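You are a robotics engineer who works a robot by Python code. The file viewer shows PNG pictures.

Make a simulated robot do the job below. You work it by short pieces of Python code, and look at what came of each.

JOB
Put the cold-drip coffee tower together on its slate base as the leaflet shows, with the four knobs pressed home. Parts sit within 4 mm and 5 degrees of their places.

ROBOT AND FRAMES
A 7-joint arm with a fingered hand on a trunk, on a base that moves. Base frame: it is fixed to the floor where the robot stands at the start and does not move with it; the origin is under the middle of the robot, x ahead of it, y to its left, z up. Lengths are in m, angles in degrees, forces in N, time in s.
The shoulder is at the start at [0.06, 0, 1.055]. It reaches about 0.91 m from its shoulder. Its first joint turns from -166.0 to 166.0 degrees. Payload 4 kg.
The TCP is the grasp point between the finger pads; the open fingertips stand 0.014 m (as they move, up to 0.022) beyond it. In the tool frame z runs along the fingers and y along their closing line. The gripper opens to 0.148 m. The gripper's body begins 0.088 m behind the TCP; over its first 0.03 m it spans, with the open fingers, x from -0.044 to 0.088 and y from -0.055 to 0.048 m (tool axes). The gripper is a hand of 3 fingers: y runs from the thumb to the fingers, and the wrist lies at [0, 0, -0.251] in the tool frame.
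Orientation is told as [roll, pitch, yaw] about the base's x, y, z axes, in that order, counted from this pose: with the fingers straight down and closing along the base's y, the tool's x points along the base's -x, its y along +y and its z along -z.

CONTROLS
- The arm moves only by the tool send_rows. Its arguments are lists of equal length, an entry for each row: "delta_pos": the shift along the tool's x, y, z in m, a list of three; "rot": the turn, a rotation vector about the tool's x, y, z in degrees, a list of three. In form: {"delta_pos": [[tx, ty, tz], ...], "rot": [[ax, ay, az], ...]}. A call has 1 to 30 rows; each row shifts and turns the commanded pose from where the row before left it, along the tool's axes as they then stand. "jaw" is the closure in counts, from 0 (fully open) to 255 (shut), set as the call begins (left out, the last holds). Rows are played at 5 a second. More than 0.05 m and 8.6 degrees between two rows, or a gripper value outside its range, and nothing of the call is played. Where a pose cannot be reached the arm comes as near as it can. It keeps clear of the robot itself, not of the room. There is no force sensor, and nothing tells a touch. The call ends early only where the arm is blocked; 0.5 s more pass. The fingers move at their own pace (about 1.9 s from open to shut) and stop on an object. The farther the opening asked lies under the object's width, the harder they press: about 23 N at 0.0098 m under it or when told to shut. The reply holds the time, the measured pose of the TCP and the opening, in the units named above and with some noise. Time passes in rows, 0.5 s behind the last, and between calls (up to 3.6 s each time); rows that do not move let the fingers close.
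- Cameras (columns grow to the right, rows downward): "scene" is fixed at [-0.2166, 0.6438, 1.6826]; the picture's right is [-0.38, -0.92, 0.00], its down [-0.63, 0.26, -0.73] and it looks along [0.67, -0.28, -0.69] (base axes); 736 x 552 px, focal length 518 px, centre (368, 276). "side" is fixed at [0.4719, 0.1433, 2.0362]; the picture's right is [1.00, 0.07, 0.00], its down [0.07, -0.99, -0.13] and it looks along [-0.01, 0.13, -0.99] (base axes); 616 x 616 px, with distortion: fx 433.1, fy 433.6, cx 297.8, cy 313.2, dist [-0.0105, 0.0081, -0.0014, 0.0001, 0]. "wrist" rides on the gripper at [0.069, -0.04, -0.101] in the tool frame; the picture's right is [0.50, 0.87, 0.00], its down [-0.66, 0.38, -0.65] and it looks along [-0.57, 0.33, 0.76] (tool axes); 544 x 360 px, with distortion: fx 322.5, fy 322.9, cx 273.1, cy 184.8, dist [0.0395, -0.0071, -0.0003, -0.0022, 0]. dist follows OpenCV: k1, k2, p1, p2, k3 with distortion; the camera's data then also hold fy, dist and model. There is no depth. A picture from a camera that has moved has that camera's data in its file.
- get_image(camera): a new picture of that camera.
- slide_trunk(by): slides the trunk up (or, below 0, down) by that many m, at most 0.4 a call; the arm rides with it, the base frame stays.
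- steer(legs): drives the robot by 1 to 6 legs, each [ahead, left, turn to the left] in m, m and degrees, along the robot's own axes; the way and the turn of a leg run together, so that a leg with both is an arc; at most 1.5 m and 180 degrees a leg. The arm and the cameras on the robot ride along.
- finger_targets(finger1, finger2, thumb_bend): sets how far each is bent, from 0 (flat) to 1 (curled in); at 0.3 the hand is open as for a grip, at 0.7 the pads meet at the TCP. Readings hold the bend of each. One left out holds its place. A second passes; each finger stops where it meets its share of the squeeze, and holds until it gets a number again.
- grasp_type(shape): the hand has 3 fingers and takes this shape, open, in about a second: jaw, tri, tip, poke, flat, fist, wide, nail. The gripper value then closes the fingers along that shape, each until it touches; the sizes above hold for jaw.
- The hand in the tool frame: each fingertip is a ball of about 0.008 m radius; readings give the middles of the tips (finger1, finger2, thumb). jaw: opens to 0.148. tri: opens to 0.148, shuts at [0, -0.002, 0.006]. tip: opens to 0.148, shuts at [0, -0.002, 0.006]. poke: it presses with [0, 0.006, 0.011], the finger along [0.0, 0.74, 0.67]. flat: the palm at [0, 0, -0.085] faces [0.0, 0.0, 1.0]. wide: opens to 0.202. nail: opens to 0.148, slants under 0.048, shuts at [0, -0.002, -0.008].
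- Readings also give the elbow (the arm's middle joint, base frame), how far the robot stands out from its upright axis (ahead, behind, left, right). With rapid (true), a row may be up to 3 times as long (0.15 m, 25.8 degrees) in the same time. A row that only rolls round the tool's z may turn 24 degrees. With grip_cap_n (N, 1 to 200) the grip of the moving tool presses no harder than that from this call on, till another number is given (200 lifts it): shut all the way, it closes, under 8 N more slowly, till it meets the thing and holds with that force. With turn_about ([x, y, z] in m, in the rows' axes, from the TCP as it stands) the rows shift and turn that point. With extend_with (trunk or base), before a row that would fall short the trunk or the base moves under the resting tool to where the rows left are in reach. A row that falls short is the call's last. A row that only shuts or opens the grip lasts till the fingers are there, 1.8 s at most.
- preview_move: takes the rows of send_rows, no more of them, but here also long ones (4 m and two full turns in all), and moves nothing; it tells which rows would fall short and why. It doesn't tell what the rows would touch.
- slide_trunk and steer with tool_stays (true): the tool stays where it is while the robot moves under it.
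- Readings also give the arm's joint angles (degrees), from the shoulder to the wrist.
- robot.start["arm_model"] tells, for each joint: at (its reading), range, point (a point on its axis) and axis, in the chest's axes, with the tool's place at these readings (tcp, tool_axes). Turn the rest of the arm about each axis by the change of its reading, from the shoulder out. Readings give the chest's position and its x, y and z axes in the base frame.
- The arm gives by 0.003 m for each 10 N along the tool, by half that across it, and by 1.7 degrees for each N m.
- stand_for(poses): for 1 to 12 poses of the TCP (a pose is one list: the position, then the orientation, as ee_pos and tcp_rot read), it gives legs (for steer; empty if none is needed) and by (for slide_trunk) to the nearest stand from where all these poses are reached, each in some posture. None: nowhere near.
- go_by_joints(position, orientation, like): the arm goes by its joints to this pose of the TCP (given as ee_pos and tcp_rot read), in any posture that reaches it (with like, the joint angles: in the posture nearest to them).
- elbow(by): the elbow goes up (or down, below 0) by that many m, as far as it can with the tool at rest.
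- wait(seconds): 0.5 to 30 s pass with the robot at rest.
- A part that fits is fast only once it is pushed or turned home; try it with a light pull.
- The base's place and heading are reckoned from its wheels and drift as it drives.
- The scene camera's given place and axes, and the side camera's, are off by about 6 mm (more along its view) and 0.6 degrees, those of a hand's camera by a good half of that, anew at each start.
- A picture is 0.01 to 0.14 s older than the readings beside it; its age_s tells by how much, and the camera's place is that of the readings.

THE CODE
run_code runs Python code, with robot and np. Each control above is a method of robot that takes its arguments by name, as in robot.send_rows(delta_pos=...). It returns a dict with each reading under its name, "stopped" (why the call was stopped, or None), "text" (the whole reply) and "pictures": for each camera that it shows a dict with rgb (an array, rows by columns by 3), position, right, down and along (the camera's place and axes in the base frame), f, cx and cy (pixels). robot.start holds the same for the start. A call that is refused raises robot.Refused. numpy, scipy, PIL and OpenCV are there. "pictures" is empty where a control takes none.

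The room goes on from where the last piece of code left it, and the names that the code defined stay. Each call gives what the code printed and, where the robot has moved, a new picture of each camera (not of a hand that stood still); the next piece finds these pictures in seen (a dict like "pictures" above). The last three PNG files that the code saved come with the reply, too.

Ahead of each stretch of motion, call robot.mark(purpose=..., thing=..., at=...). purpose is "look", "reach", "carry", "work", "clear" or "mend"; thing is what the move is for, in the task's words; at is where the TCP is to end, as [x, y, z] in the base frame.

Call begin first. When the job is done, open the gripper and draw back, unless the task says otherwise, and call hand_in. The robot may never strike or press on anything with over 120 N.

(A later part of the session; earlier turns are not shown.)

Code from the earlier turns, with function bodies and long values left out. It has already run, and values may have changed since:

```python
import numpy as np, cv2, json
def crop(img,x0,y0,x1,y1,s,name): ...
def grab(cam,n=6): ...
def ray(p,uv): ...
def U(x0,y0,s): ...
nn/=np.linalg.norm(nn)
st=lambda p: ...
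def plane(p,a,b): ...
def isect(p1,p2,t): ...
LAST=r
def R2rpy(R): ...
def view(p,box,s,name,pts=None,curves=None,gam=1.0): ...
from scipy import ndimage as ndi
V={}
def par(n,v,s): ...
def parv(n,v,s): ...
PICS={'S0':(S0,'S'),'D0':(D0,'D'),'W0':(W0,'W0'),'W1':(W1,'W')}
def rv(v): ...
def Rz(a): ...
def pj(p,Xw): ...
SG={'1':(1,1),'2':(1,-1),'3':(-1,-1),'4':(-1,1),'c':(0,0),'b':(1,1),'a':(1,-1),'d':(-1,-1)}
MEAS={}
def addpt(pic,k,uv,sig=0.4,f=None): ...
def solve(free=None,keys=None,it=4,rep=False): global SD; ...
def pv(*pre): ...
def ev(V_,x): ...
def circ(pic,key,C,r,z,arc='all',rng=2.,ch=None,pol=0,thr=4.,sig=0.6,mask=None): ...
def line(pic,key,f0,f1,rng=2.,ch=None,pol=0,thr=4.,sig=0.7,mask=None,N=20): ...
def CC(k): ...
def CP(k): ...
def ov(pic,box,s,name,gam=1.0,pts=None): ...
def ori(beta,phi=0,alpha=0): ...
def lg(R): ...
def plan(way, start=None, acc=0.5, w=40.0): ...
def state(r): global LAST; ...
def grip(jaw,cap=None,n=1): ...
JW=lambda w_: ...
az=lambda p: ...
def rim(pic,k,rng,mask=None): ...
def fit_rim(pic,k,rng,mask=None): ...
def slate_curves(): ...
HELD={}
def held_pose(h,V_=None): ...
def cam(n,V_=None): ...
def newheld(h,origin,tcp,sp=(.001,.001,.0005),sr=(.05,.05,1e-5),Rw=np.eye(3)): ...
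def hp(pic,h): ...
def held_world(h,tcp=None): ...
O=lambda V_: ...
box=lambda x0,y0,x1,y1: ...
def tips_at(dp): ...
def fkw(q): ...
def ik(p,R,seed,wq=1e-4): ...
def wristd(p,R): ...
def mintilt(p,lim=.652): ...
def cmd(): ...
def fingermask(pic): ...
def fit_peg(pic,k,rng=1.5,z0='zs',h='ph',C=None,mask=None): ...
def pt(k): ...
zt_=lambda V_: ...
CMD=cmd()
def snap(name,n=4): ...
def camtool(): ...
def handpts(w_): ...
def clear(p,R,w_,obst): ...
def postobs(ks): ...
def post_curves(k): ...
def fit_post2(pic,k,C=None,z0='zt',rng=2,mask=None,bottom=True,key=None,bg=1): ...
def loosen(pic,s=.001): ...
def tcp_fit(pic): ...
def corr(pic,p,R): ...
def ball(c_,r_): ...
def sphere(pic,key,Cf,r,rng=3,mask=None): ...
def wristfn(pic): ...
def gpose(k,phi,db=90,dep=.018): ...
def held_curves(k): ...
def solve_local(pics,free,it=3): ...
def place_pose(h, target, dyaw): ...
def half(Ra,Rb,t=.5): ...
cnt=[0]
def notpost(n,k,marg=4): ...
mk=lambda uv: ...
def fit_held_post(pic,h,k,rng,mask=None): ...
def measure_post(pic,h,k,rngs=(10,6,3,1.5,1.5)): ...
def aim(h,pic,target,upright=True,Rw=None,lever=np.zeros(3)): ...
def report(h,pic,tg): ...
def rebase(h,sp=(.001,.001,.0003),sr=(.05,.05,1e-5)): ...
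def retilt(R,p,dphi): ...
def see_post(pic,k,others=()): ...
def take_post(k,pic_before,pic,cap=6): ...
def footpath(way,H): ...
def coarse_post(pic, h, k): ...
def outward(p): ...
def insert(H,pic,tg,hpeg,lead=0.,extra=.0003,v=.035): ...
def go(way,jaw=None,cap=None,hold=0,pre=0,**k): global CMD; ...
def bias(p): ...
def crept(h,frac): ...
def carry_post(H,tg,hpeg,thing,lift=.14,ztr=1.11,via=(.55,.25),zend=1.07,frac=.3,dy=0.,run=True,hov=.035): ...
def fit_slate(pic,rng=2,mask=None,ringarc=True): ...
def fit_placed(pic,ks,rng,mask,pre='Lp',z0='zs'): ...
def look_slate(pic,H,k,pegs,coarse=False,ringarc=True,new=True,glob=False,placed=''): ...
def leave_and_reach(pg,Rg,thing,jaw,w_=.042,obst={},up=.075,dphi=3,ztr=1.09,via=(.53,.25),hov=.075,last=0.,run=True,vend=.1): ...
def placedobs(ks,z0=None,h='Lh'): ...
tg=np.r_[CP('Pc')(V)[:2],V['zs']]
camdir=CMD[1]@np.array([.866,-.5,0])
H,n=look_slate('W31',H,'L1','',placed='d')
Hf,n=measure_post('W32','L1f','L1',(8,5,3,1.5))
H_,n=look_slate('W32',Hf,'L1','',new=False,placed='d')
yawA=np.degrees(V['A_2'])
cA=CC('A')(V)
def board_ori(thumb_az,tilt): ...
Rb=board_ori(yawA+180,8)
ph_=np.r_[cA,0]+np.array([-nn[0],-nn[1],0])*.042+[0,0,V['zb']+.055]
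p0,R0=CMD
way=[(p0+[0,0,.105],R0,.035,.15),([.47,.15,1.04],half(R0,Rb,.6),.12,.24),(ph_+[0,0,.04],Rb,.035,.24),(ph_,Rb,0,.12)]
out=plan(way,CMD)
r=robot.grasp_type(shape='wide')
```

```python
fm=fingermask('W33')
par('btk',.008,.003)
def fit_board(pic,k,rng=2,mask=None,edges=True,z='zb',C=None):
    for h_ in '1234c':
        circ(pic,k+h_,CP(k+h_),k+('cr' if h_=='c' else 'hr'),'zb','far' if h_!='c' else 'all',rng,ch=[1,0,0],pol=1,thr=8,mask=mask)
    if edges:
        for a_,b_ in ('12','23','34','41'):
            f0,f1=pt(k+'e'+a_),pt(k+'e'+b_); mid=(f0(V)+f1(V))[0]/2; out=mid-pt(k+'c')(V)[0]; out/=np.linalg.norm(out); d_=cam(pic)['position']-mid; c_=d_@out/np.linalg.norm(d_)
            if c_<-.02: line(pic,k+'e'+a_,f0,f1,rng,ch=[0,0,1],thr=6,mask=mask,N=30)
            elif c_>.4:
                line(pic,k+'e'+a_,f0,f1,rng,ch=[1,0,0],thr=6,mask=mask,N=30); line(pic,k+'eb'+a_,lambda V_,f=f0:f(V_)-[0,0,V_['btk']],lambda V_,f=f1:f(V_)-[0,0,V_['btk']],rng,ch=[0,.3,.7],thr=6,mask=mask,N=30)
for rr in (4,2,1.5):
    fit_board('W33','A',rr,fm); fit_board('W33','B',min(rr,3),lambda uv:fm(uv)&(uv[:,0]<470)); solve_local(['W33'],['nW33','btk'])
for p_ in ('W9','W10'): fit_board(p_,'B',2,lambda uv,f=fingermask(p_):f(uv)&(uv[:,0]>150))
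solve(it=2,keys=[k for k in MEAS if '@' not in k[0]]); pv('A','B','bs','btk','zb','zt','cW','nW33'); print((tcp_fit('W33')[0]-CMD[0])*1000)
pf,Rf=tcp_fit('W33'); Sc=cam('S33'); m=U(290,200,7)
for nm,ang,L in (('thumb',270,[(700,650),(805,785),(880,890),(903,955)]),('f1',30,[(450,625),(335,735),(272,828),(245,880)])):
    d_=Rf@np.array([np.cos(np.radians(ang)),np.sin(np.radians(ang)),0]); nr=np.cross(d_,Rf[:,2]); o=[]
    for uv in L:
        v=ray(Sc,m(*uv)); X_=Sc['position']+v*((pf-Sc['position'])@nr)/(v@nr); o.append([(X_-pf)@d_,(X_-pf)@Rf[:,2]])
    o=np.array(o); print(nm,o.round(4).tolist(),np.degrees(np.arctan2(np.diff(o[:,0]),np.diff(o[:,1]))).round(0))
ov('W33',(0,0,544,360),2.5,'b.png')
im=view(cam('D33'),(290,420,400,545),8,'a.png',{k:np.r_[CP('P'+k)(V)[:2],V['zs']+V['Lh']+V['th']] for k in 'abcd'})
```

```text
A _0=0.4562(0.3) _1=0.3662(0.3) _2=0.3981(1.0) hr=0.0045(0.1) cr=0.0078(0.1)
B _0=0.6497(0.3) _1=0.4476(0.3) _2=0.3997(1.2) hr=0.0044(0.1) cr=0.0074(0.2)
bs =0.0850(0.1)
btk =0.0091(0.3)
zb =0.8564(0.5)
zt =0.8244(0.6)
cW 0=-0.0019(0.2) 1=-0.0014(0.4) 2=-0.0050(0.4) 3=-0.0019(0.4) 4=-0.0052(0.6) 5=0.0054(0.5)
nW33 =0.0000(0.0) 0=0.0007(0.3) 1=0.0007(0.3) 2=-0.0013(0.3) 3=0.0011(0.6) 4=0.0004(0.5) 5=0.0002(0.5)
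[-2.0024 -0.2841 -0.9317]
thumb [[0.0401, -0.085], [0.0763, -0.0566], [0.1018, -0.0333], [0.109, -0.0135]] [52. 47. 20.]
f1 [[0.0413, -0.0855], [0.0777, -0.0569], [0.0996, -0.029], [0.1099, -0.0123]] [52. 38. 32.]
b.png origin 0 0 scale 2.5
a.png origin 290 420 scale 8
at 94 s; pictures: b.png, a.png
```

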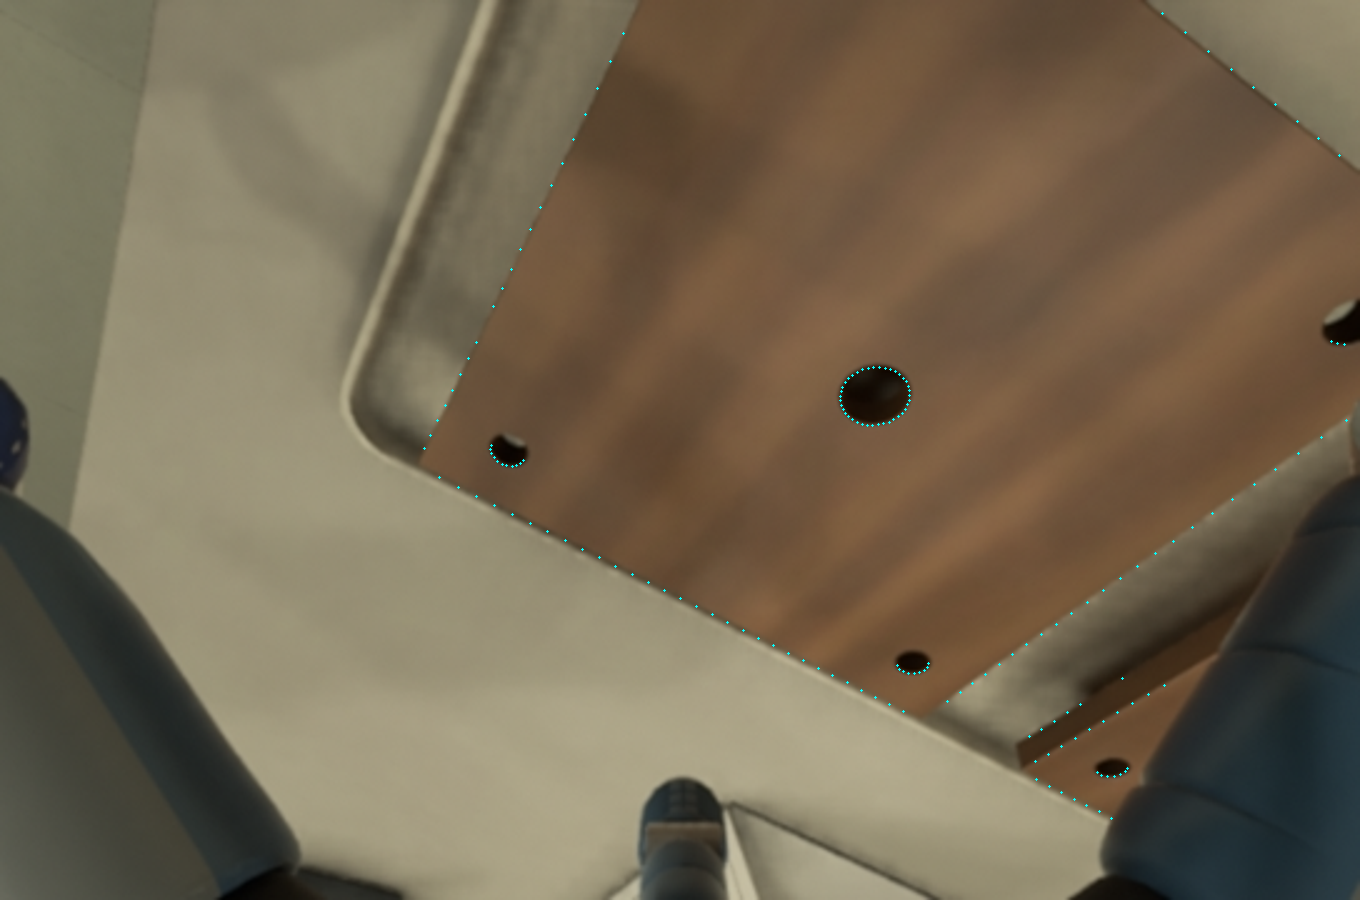

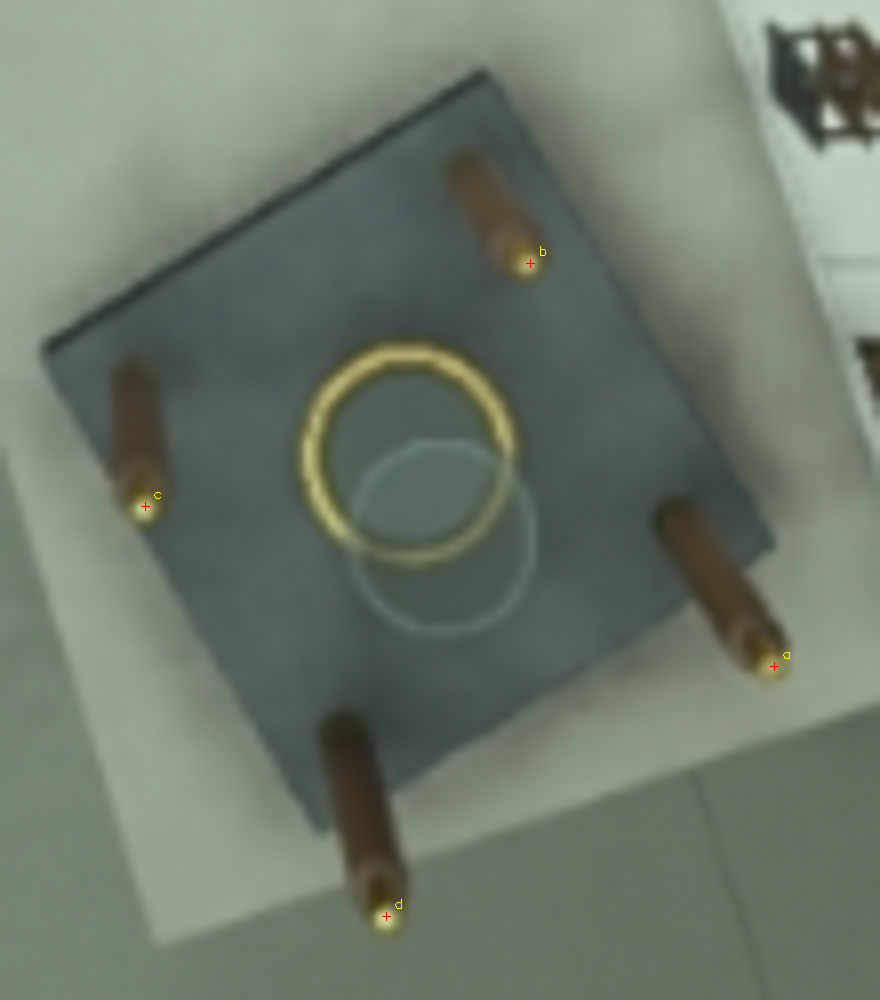

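```python
FL=np.array([.0007,.0545+.0006,-.011])
def board_grasp(k,e=.008,tilt=8,dz=0.):
    ya=np.degrees(V[k+'_2']); R=board_ori(ya+180,tilt); n_=np.array([np.cos(np.radians(ya)),np.sin(np.radians(ya)),0])
    return np.r_[CC(k)(V),V['zb']+dz]+n_*e-R@FL,R
r=robot.finger_targets(thumb_bend=.47); state(r); print(r['fingertips'])
pg,Rg=board_grasp('A'); pc_,Rc_=corr('W33',pg,Rg); print(pg,pc_-pg)
go([(pc_+[0,0,.02],Rc_,.01,.1),(pc_,Rc_,0,.04)],cap=20); print(LAST['fingertips'],LAST['bend'])
snap('W34');loosen('W34'); fm=fingermask('W34')
for rr in (5,3,1.5):
    fit_board('W34','A',rr,fm); solve_local(['W34'],['nW34'])
print((tcp_fit('W34')[0]-pg)*1000,Rg.T@(tcp_fit('W34')[0]-pg)*1000,np.degrees(lg(tcp_fit('W34')[1]@Rg.T)))
ov('W34',(0,0,544,360),2.5,'b.png'); crop(grab('scene',3)['rgb'],290,250,450,390,7,'a.png')
```

```text
t 95.5 tcp [0.4149 0.3488 0.912 ] rpy [ -7.97   0.04 -67.42] read- [ 2.   0.4 -1.8] w 0.1591 bend [0.05, 0.05, 0.09] q [0.9, 27.4, -0.6, 127.2, 0.1, 33.4, -2.2] trunk 0.001  
[[0.0945, 0.0554, -0.0119], [-0.095, 0.055, -0.0123], [-0.0005, -0.0901, 0.0014]]
[0.4122 0.3469 0.8532] [0.002  0.0003 0.0009]
t 97.0 tcp [0.4118 0.3452 0.8532] rpy [ -8.08   0.06 -67.34] read- [2.  1.3 0.5] w 0.1541 bend [0.05, 0.05, 0.09] q [1.2, 36.5, -0.5, 127.2, 0.1, 24.4, -2.4] trunk 0.001  
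  rows 5 err mm [-2.34 -1.99 -0.91] deg [ 0.02  0.09 -0.15]
[[0.0954, 0.0544, -0.012], [-0.095, 0.055, -0.0123], [-0.0002, -0.0839, 0.0049]] [0.05, 0.05, 0.09]
[ 0.4962 -0.4164  1.203 ] [-0.5762  0.1256 -1.2324] [ 0.0322  0.1027 -0.1728]
b.png origin 0 0 scale 2.5
at 97 s; pictures: scene, wrist, side, b.png, a.png
```

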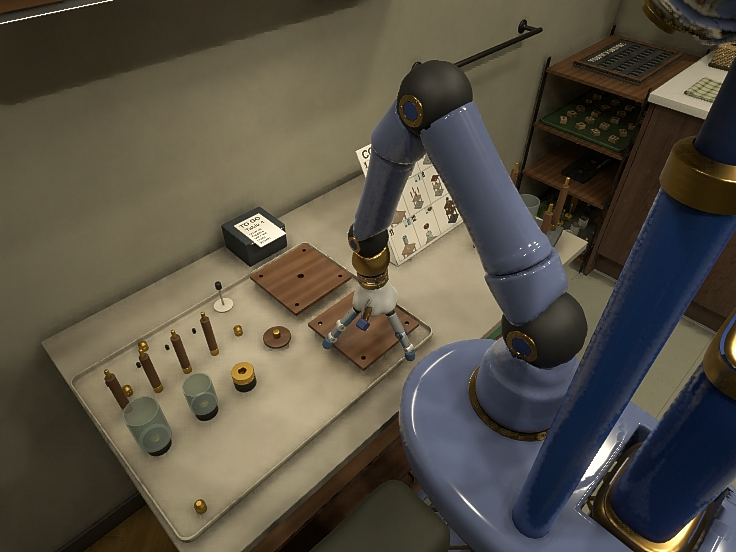

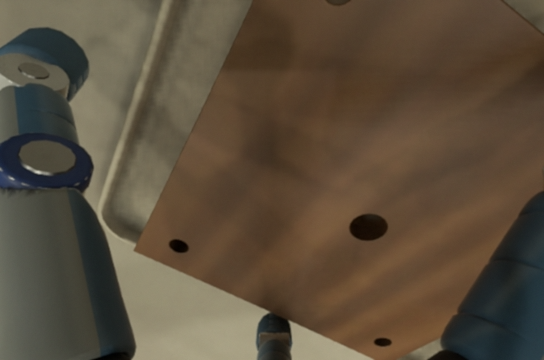

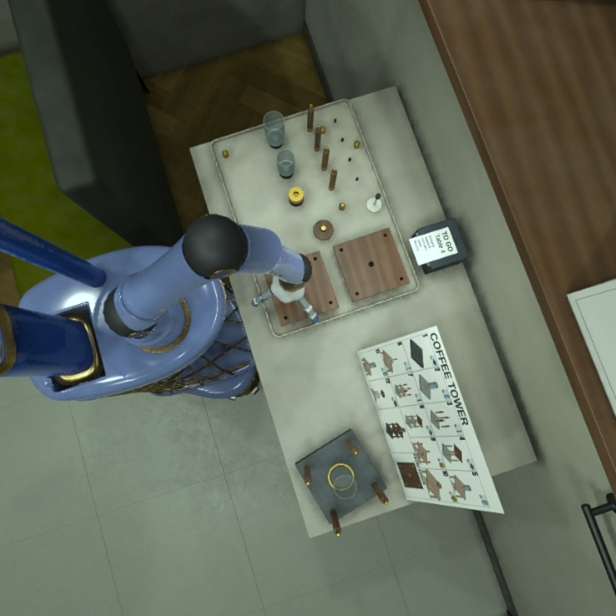

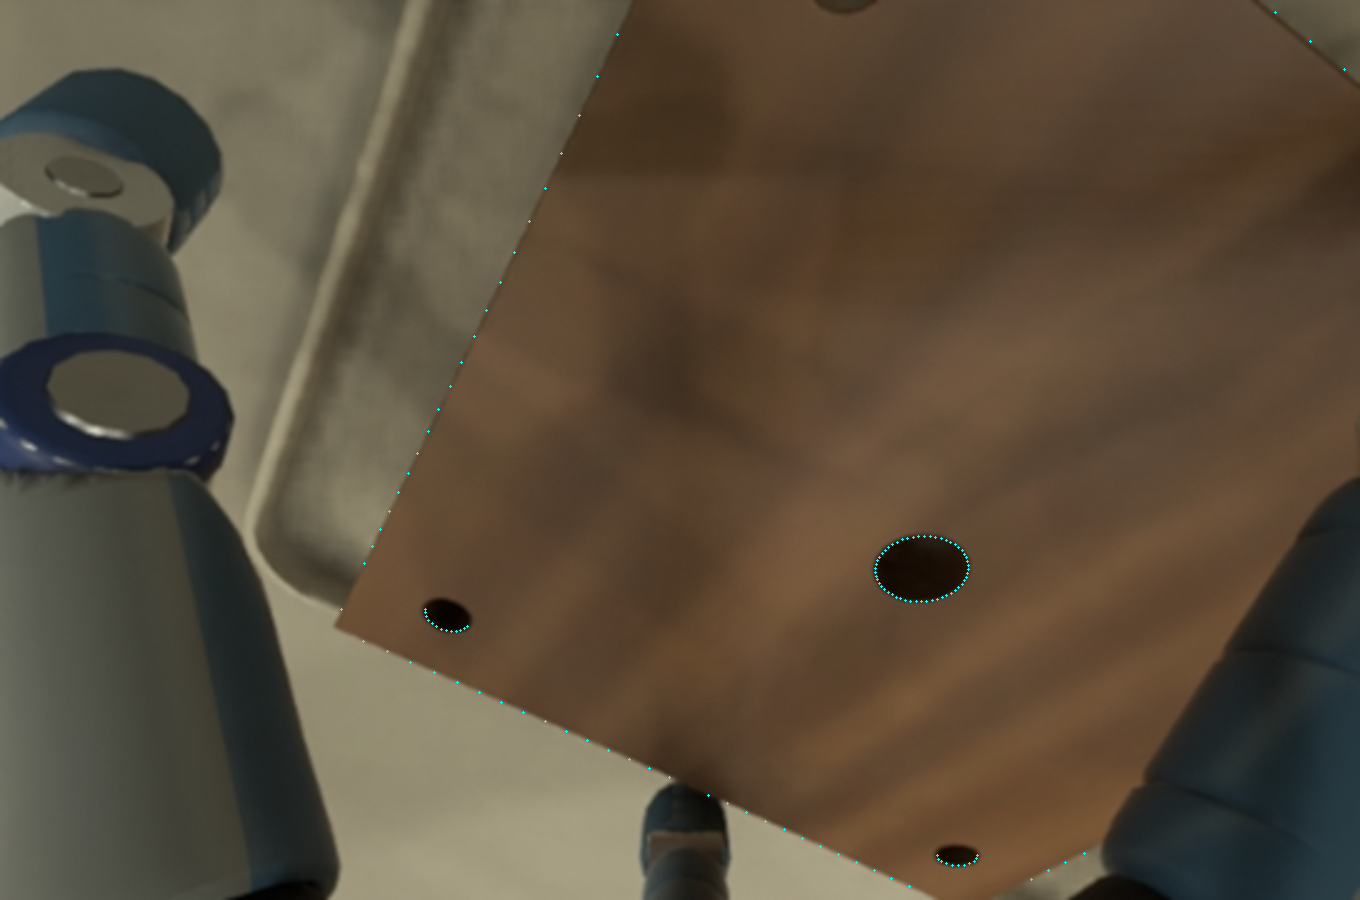

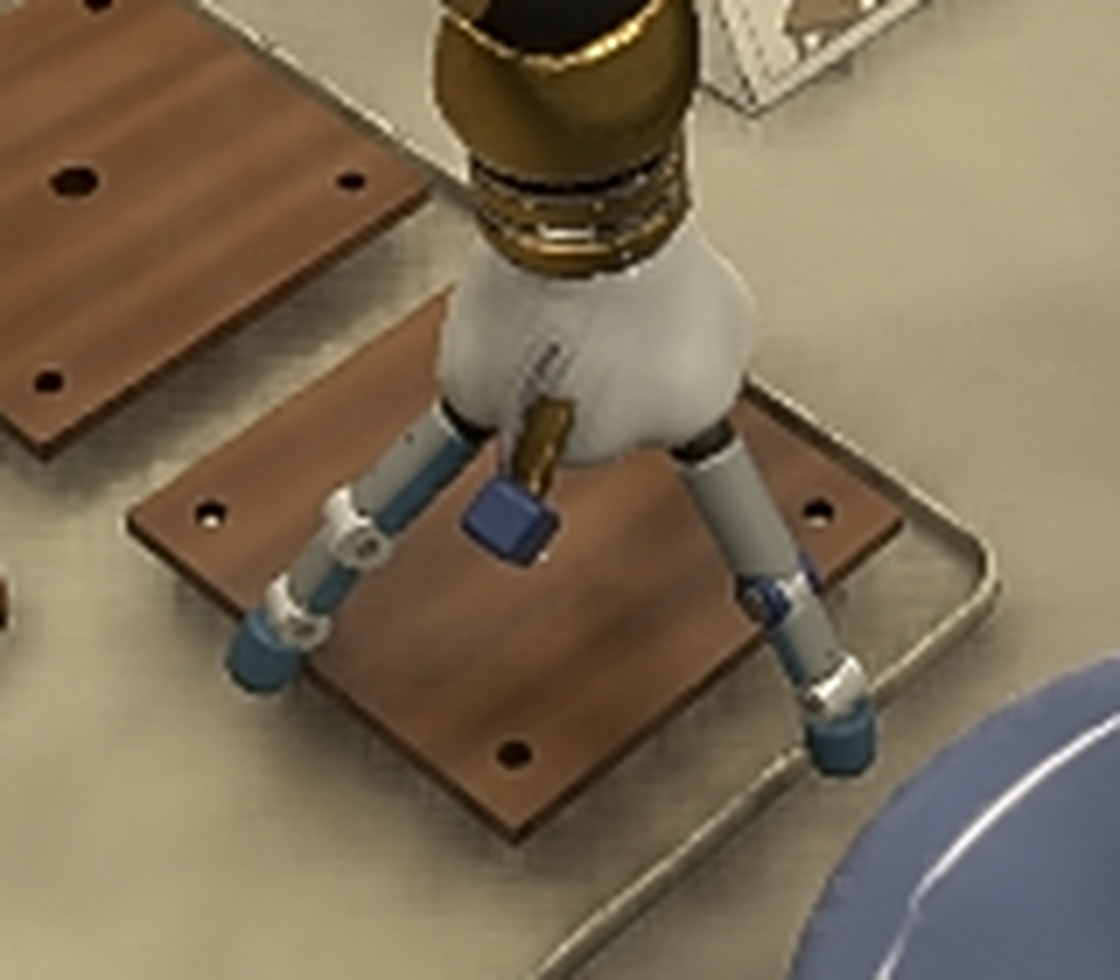

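```python
r=grip(150,20); print(r['text'])
snap('W35');loosen('W35'); fm=fingermask('W35')
ov('W35',(0,0,544,360),2.5,'b.png',pts={k:pt(k)(V)[0] for k in ['Ac','A1','A2','A3','A4','Ae1','Ae2','Ae3','Ae4']})
print(robot.preview_move(delta_pos=[[0,0,0]],rot=[[0,0,0]])['text'])
```

```text
t 102.1 tcp [0.4137 0.3463 0.8555] rpy [ -7.5    0.06 -67.4 ] read- [ 1.4  1.4 -0.8] w 0.1753 bend [0.12, 0.15, 0.31] q [1.2, 36.1, -0.5, 127.5, 0.2, 23.9, -2.4] trunk 0.001  
  tips [[0.0921, 0.0463, -0.0078], [-0.0895, 0.0444, -0.0051], [-0.0002, -0.0639, 0.0096]]
time_s: 102.1
ee_pos: [0.4151, 0.3477, 0.8547]
tcp_rot: [-7.4, 0.1, -67.4]
width: 0.1753
shape: wide
bend: [0.12, 0.15, 0.31]
fingertips: [[0.0921, 0.0463, -0.0078], [-0.0895, 0.0444, -0.0051], [-0.0002, -0.0639, 0.0096]]
joint angles: [1.2, 36.1, -0.5, 127.5, 0.2, 23.9, -2.4]
elbow: [0.3255, 0.3153, 1.4029]
joints allow a turn about the tool's z of: [230.0, -230.0]
trunk travel left (down, up): [-0.589, 0.001]
robot x, y, heading: [0.0613, 0.2154, 21.8]
stands out: [0.458, 0.329, 0.343, 0.307]
chest position: [0.0576, 0.2141, 1.154]
chest axes: [[0.9273, 0.3743, 0.0], [-0.3743, 0.9273, -0.0001], [-0.0001, 0.0, 1.0]]
b.png origin 0 0 scale 2.5
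every row is in reach
fingertips at the last pose, as now bent (base frame): [[0.421, 0.45, 0.855], [0.49, 0.282, 0.853], [0.355, 0.322, 0.854]]
at 107 s; pictures: scene, wrist, side, b.png
```

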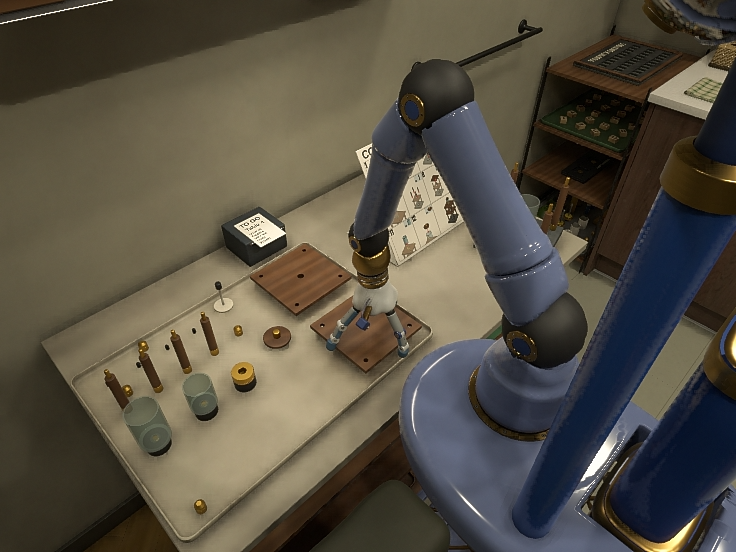

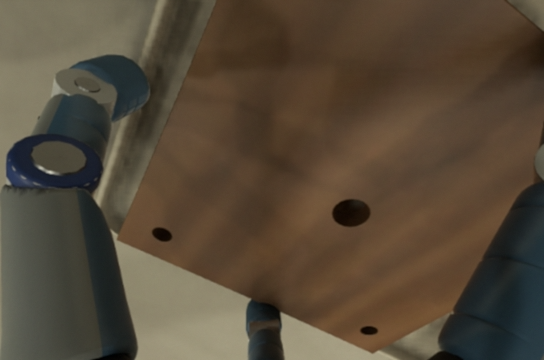

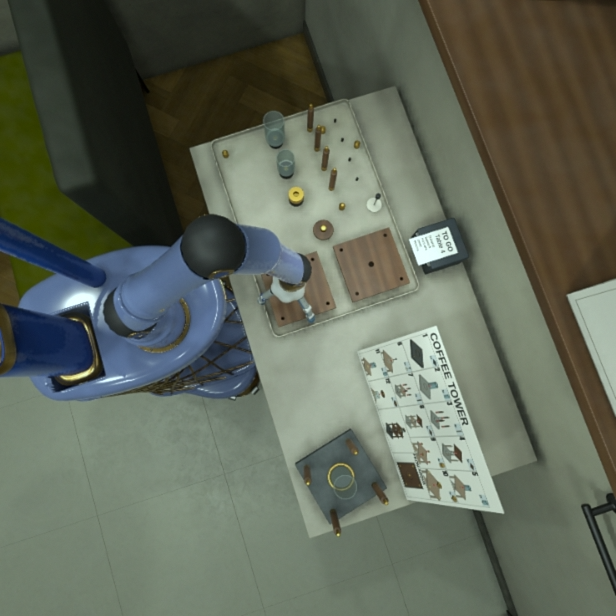

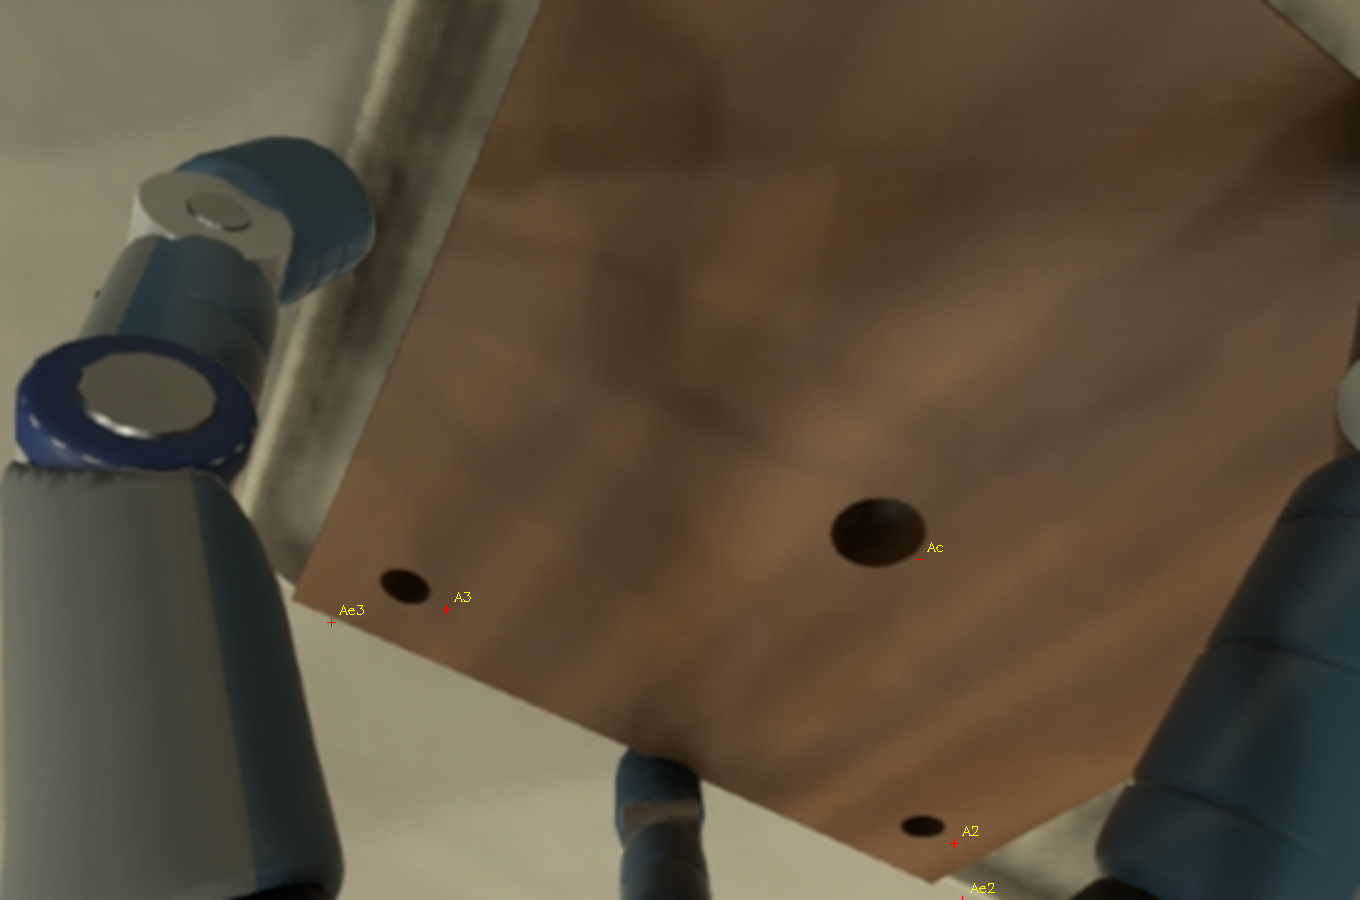

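```python
def bl(l,z): return lambda V_:np.array([[l[0]*1.,l[1]*1.,0]])*np.array([ev(V_,'bs'),ev(V_,'bs'),0])+[0,0,z]
def fit_held_board(pic,h,rng,mask=None,k='A'):
    n=hp(pic,h); fm=fingermask(pic); mk=fm if mask is None else (lambda uv:fm(uv)&mask(uv))
    for h_ in '1234c':
        C=(lambda s_:lambda V_:np.array(s_)*V_['hs'])(SG[h_]); circ(n,'h'+h_,C,k+('cr' if h_=='c' else 'hr'),0,'far' if h_!='c' else 'all',rng,ch=[1,0,0],pol=1,thr=6,mask=mk)
    for a_,b_ in ('12','23','34','41'): line(n,'e'+a_,bl(SG[a_],0),bl(SG[b_],0),rng,ch=[-.7,0,1],thr=3,mask=mk,N=40)
    return n
def board_state(h):
    po,Ro=held_pose(h); print(h,'centre in tool mm',(po*1000).round(1),'normal in tool deg',np.degrees(Ro[:2,2]).round(2),'yaw in tool',np.degrees(np.arctan2(Ro[1,0],Ro[0,0])).round(2))
def dark_blobs(pic):
    im=PICS[pic][0]['rgb'].astype(float); g_=im[...,0]; bg=ndi.median_filter(g_[::4,::4],15); bg=cv2.resize(bg,(544,360)); lab,N=ndi.label(g_<bg*.55); o=[]
    for i in range(1,N+1):
        yy,xx=np.nonzero(lab==i)
        if 20<len(xx)<1500 and im[yy,xx,2].mean()<im[yy,xx,0].mean(): o.append([xx.mean(),yy.mean()])
    return np.array(o)
def measure_board(pic,h,k='A'):
    cnt[0]+=1; h2='%s.%d'%(h.split('.')[0],cnt[0]); po,Ro=held_pose(h); HELD[h2]={'p':po,'R':Ro,'g':np.zeros(3)}; parv('h'+h2+'_',np.zeros(6),[.01]*3+[.05]*3); n=hp(pic,h2); B_=dark_blobs(pic)
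    for h_ in '23c':
        f=(lambda s_:lambda V_:np.array([[s_[0]*V_['hs'],s_[1]*V_['hs'],0]]))(SG[h_]); uv=pj(cam(n),f(V))[0]; d_=np.linalg.norm(B_-uv,axis=1)
        if d_.min()<35: addpt(n,'b'+h_,B_[d_.argmin()],1.5,f)
    solve_local([n],['h'+h2+'_'],4)
    for rr in (4,2,1.5,1.5):
        fit_held_board(pic,h2,rr,k=k); solve_local([n],['h'+h2+'_'])
    board_state(h2); print('   sd',[round(SD['h%s_%d'%(h2,i)]*1000,2) for i in range(6)]); return h2,n
newheld('BA',np.r_[CC('A')(V),V['zb']],tcp_fit('W34'),Rw=Rz(np.degrees(V['A_2']))); board_state('BA')
H,n=measure_board('W35','BA'); print(held_world(H,tcp_fit('W35')))
ov(n,(0,0,544,360),2.5,'b.png')
```

```text
BA centre in tool mm [ 1.4 47.  -8.7] normal in tool deg [ 0.07 -8.06] yaw in tool 89.83
BA.27 centre in tool mm [ 2.  37.8 -5. ] normal in tool deg [ 0.12 -7.46] yaw in tool 89.99
   sd [np.float64(0.04), np.float64(0.06), np.float64(0.07), np.float64(1.16), np.float64(0.92), np.float64(0.94)]
(array([0.4481, 0.3627, 0.8556]), array([[ 0.9232, -0.3844, -0.0001],
       [ 0.3844,  0.9232,  0.0011],
       [-0.0003, -0.001 ,  1.    ]]))
b.png origin 0 0 scale 2.5
at 107 s; pictures: b.png
```

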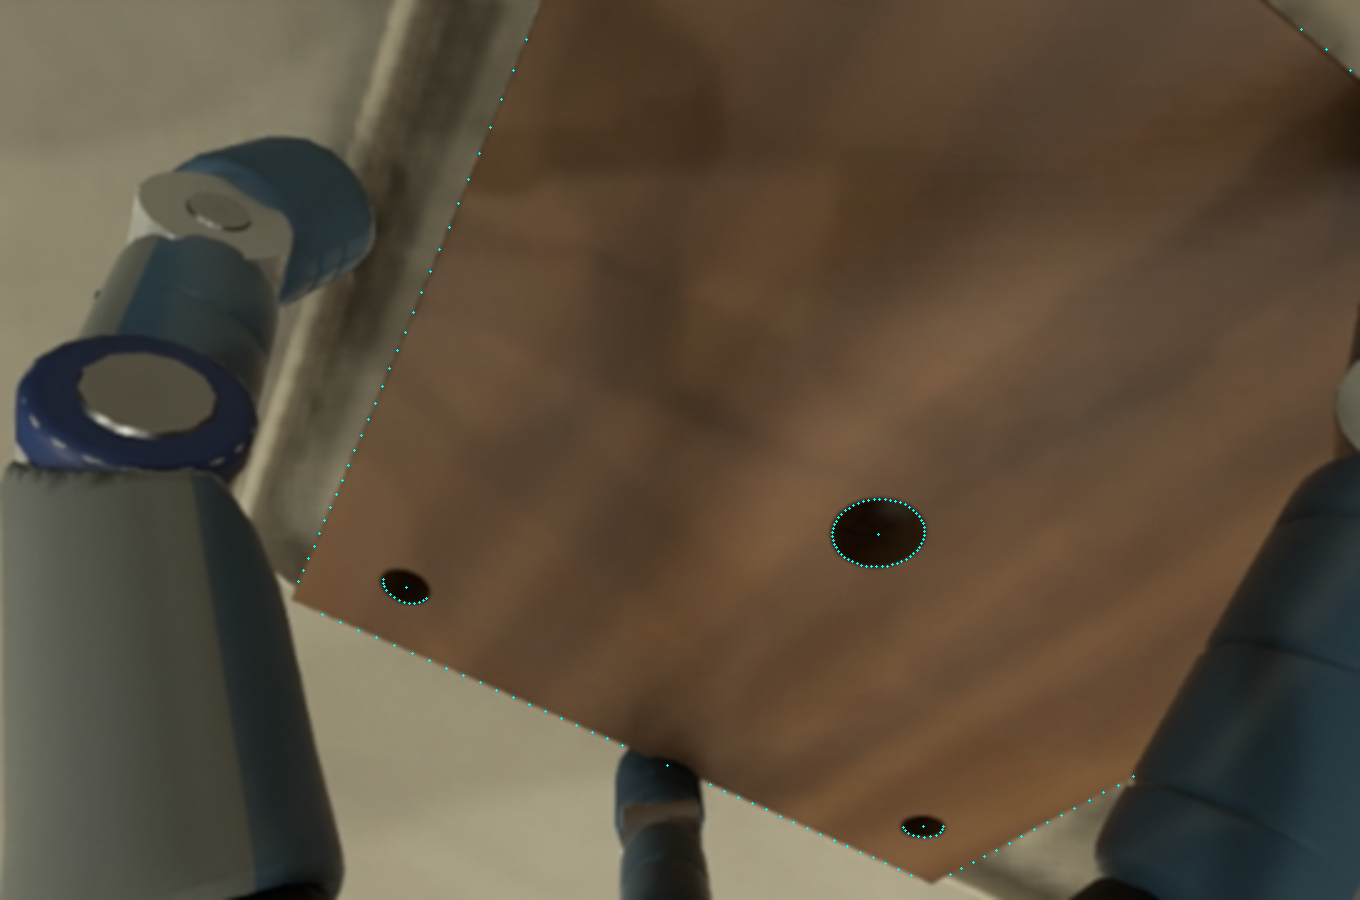

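```python
r=grip(171)
snap('W36',2);loosen('W36'); H,n=measure_board('W36',H); print(held_world(H,tcp_fit('W36'))[0])
def tips_now():
    a_=tips_at([0,0,0])[0]; return ((a_-CMD[0])@CMD[1]*1000).round(0)
print(tips_now())
ov(n,(0,0,544,360),2.5,'b.png')
```

```text
t 113.8 tcp [0.4136 0.3464 0.8556] rpy [ -7.5    0.08 -67.46] read- [ 1.4  1.4 -0.9] w 0.1756 bend [0.12, 0.15, 0.31] q [1.2, 36.0, -0.5, 127.5, 0.2, 23.9, -2.4] trunk 0.001  
  tips [[0.0921, 0.0463, -0.0078], [-0.0895, 0.0444, -0.0051], [-0.0002, -0.0639, 0.0096]]
BA.28 centre in tool mm [ 1.9 37.6 -5. ] normal in tool deg [ 0.14 -7.45] yaw in tool 89.9
   sd [np.float64(0.04), np.float64(0.05), np.float64(0.07), np.float64(1.16), np.float64(0.91), np.float64(0.94)]
[0.4479 0.3627 0.8556]
[[ 92.  46.  -7.]
 [-90.  44.  -5.]
 [ -0. -64.   9.]]
b.png origin 0 0 scale 2.5
at 117 s; pictures: scene, wrist, side, b.png
```

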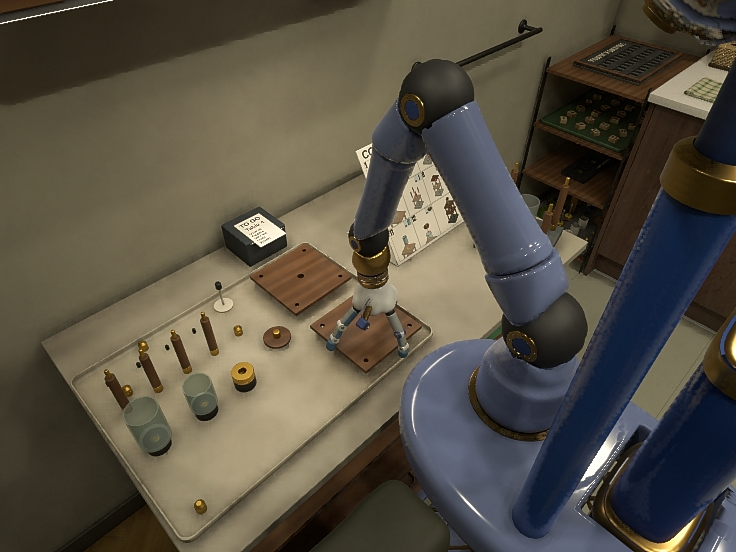

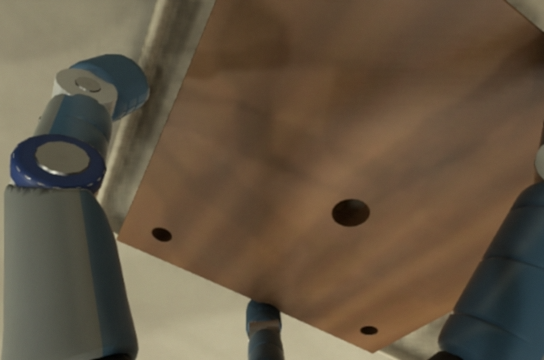

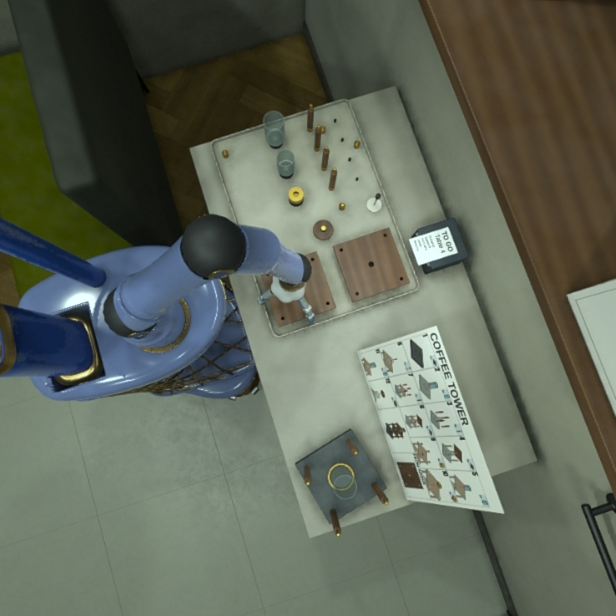

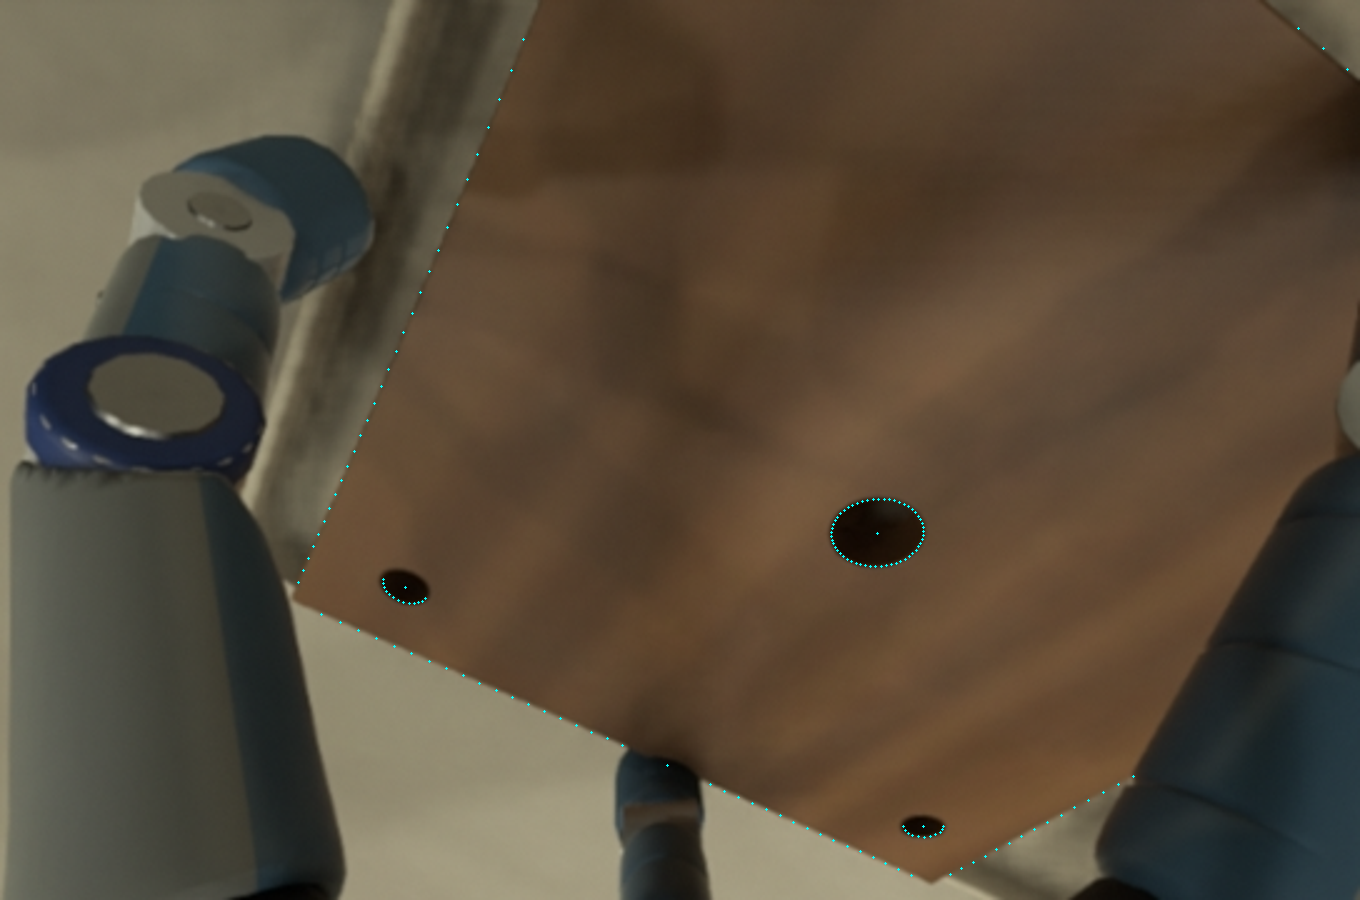

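```python
def pl(pic,m_,a_,b_): return plane(cam(pic),m_(*a_),m_(*b_))
m25=U(0,0,2.5)
P33=pl('W33',m25,(489,5),(355,360)); P34=pl('W34',m25,(412,15),(265,480)); PS=pl('S0',U(200,230,5),(660,945),(1140,545)); PD=pl('D0',U(200,75,4.5),(62,340),(325,1150))
for a_,b_ in ((P33,PS),(P34,PS),(PS,PD),(P33,PD),(P34,PD)): print(isect(a_,b_,.16))
print(st(CMD[0]+CMD[1]@np.array(LAST['fingertips'][2])))
p=grab('scene',3); crop(p['rgb'],360,310,440,380,14,'a.png')
p=grab('side',3); crop(p['rgb'],240,270,300,330,14,'b.png')
```

```text
[0.4484 0.16   0.8311]
[0.4479 0.16   0.8322]
[0.4494 0.16   0.829 ]
[0.4497 0.16   0.837 ]
[0.4497 0.16   0.8385]
[0.4513 0.1606 0.8535]
at 123 s; pictures: a.png, b.png
```

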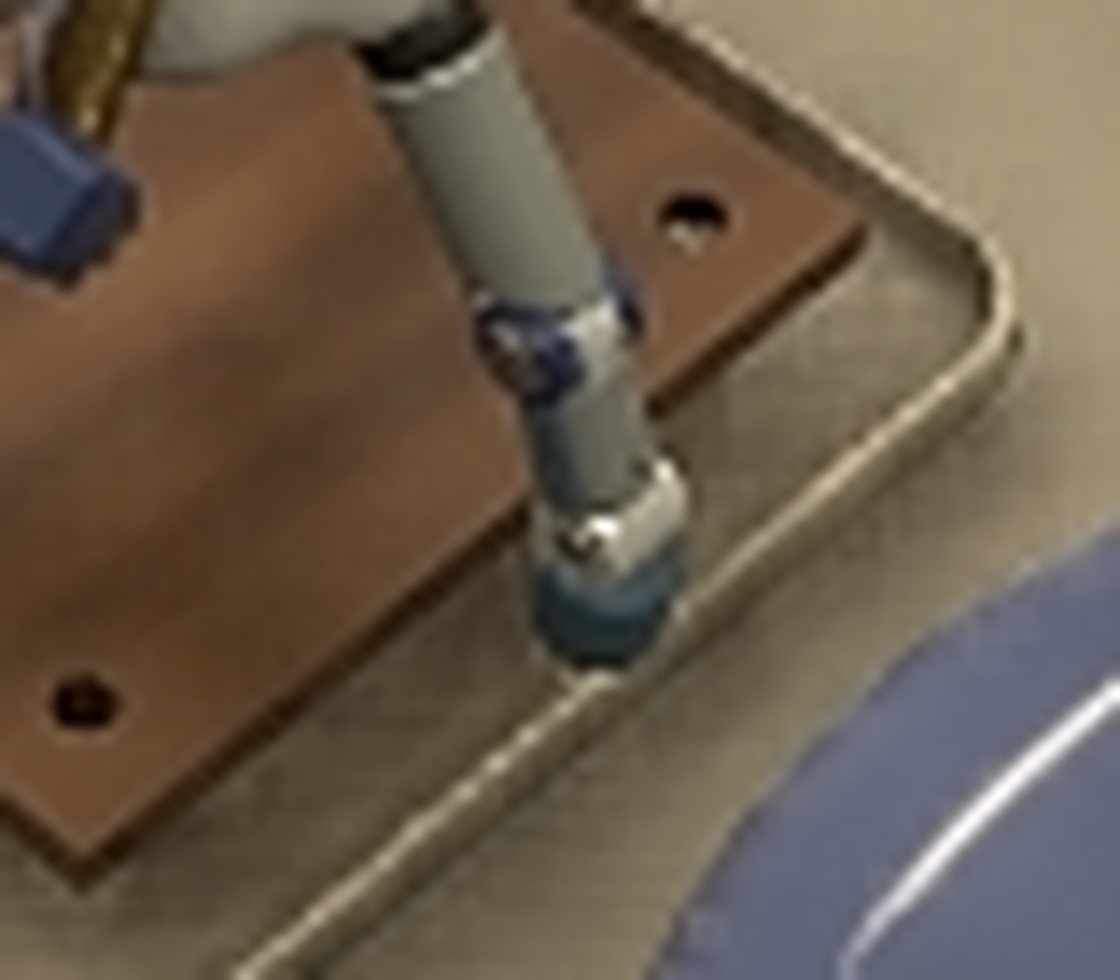

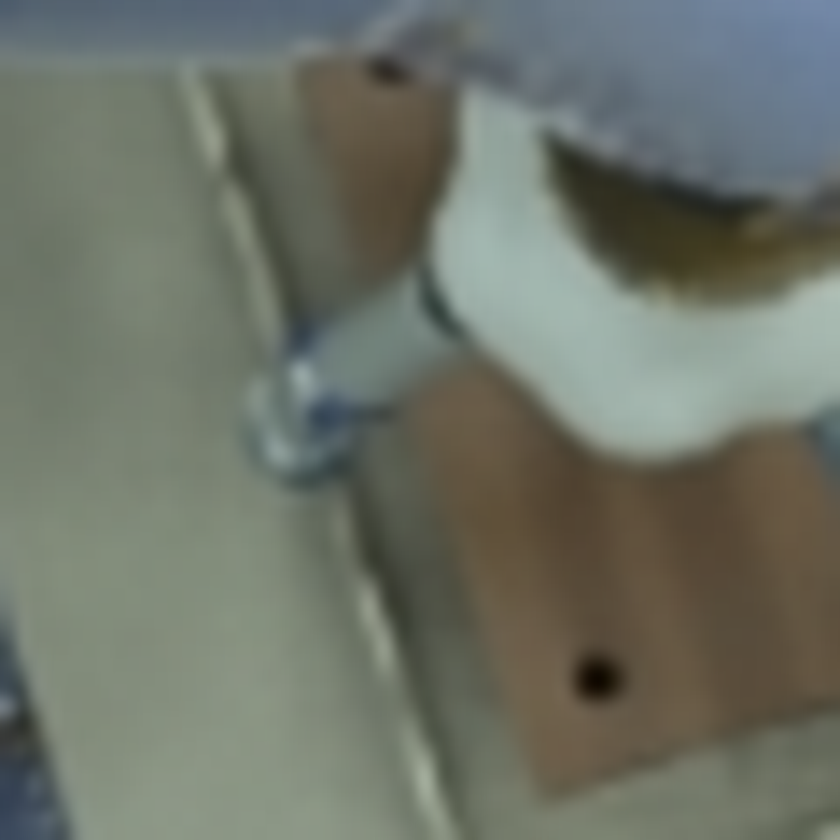

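```python
def about(p,R,piv,rotv): Q=rv(rotv); return piv+Q@(p-piv),Q@R
p0,R0=CMD; piv=p0+R0@np.array([0,.0454,-.006]); ax=R0[:,0]
c1=about(p0,R0,piv,ax*np.radians(3.5)); c2=about(p0,R0,piv,-ax*np.radians(3.5)); c_=c1 if c1[1][2,2]<c2[1][2,2] else c2
print(R2rpy(c_[1]),c_[0]-p0)
go([(c_[0]+[0,0,.0015],c_[1],0,.05)]); print(LAST['fingertips'])
r=robot.finger_targets(thumb_bend=.455); state(r); print(r['fingertips'])
snap('W37',1);loosen('W37'); H,n=measure_board('W37',H); print(held_world(H,tcp_fit('W37'))); print(tips_now())
ov(n,(0,0,544,360),2.5,'b.png')
```

```text
[ -4.5     0.    -67.191] [ 0.0001  0.     -0.0028]
t 126.2 tcp [0.4146 0.3476 0.8547] rpy [ -4.17   0.08 -67.19] read- [ 0.8 -0.1 -0.3] w 0.1753 bend [0.13, 0.15, 0.31] q [1.5, 35.2, -0.2, 130.3, 0.2, 18.7, -2.7] trunk 0.001  
  rows 3 err mm [0.42 0.33 1.87] deg [ 0.2  -0.27  0.  ]
[[0.0921, 0.0445, -0.0058], [-0.0895, 0.0444, -0.0051], [-0.0002, -0.0639, 0.0096]]
t 131.6 tcp [0.4144 0.3477 0.8546] rpy [ -4.2    0.06 -67.19] read- [ 0.9 -0.1 -0.3] w 0.1322 bend [0.12, 0.14, 0.31] q [1.4, 35.2, -0.3, 130.3, 0.2, 18.8, -2.6] trunk 0.001  
[[0.0923, 0.0449, -0.0075], [-0.0895, 0.0444, -0.0051], [-0.0001, -0.0696, 0.0056]]
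BA.29 centre in tool mm [ 1.6 37.  -5.1] normal in tool deg [ 0.1  -4.34] yaw in tool 89.84
   sd [np.float64(0.04), np.float64(0.06), np.float64(0.07), np.float64(1.12), np.float64(0.88), np.float64(0.9)]
(array([0.4481, 0.3636, 0.857 ]), array([[ 0.9207, -0.3902, -0.0026],
       [ 0.3902,  0.9207, -0.0003],
       [ 0.0025, -0.0007,  1.    ]]))
[[ 92.  45.  -7.]
 [-90.  44.  -5.]
 [  1. -69.   6.]]
b.png origin 0 0 scale 2.5
at 132 s; pictures: scene, wrist, side, b.png
```

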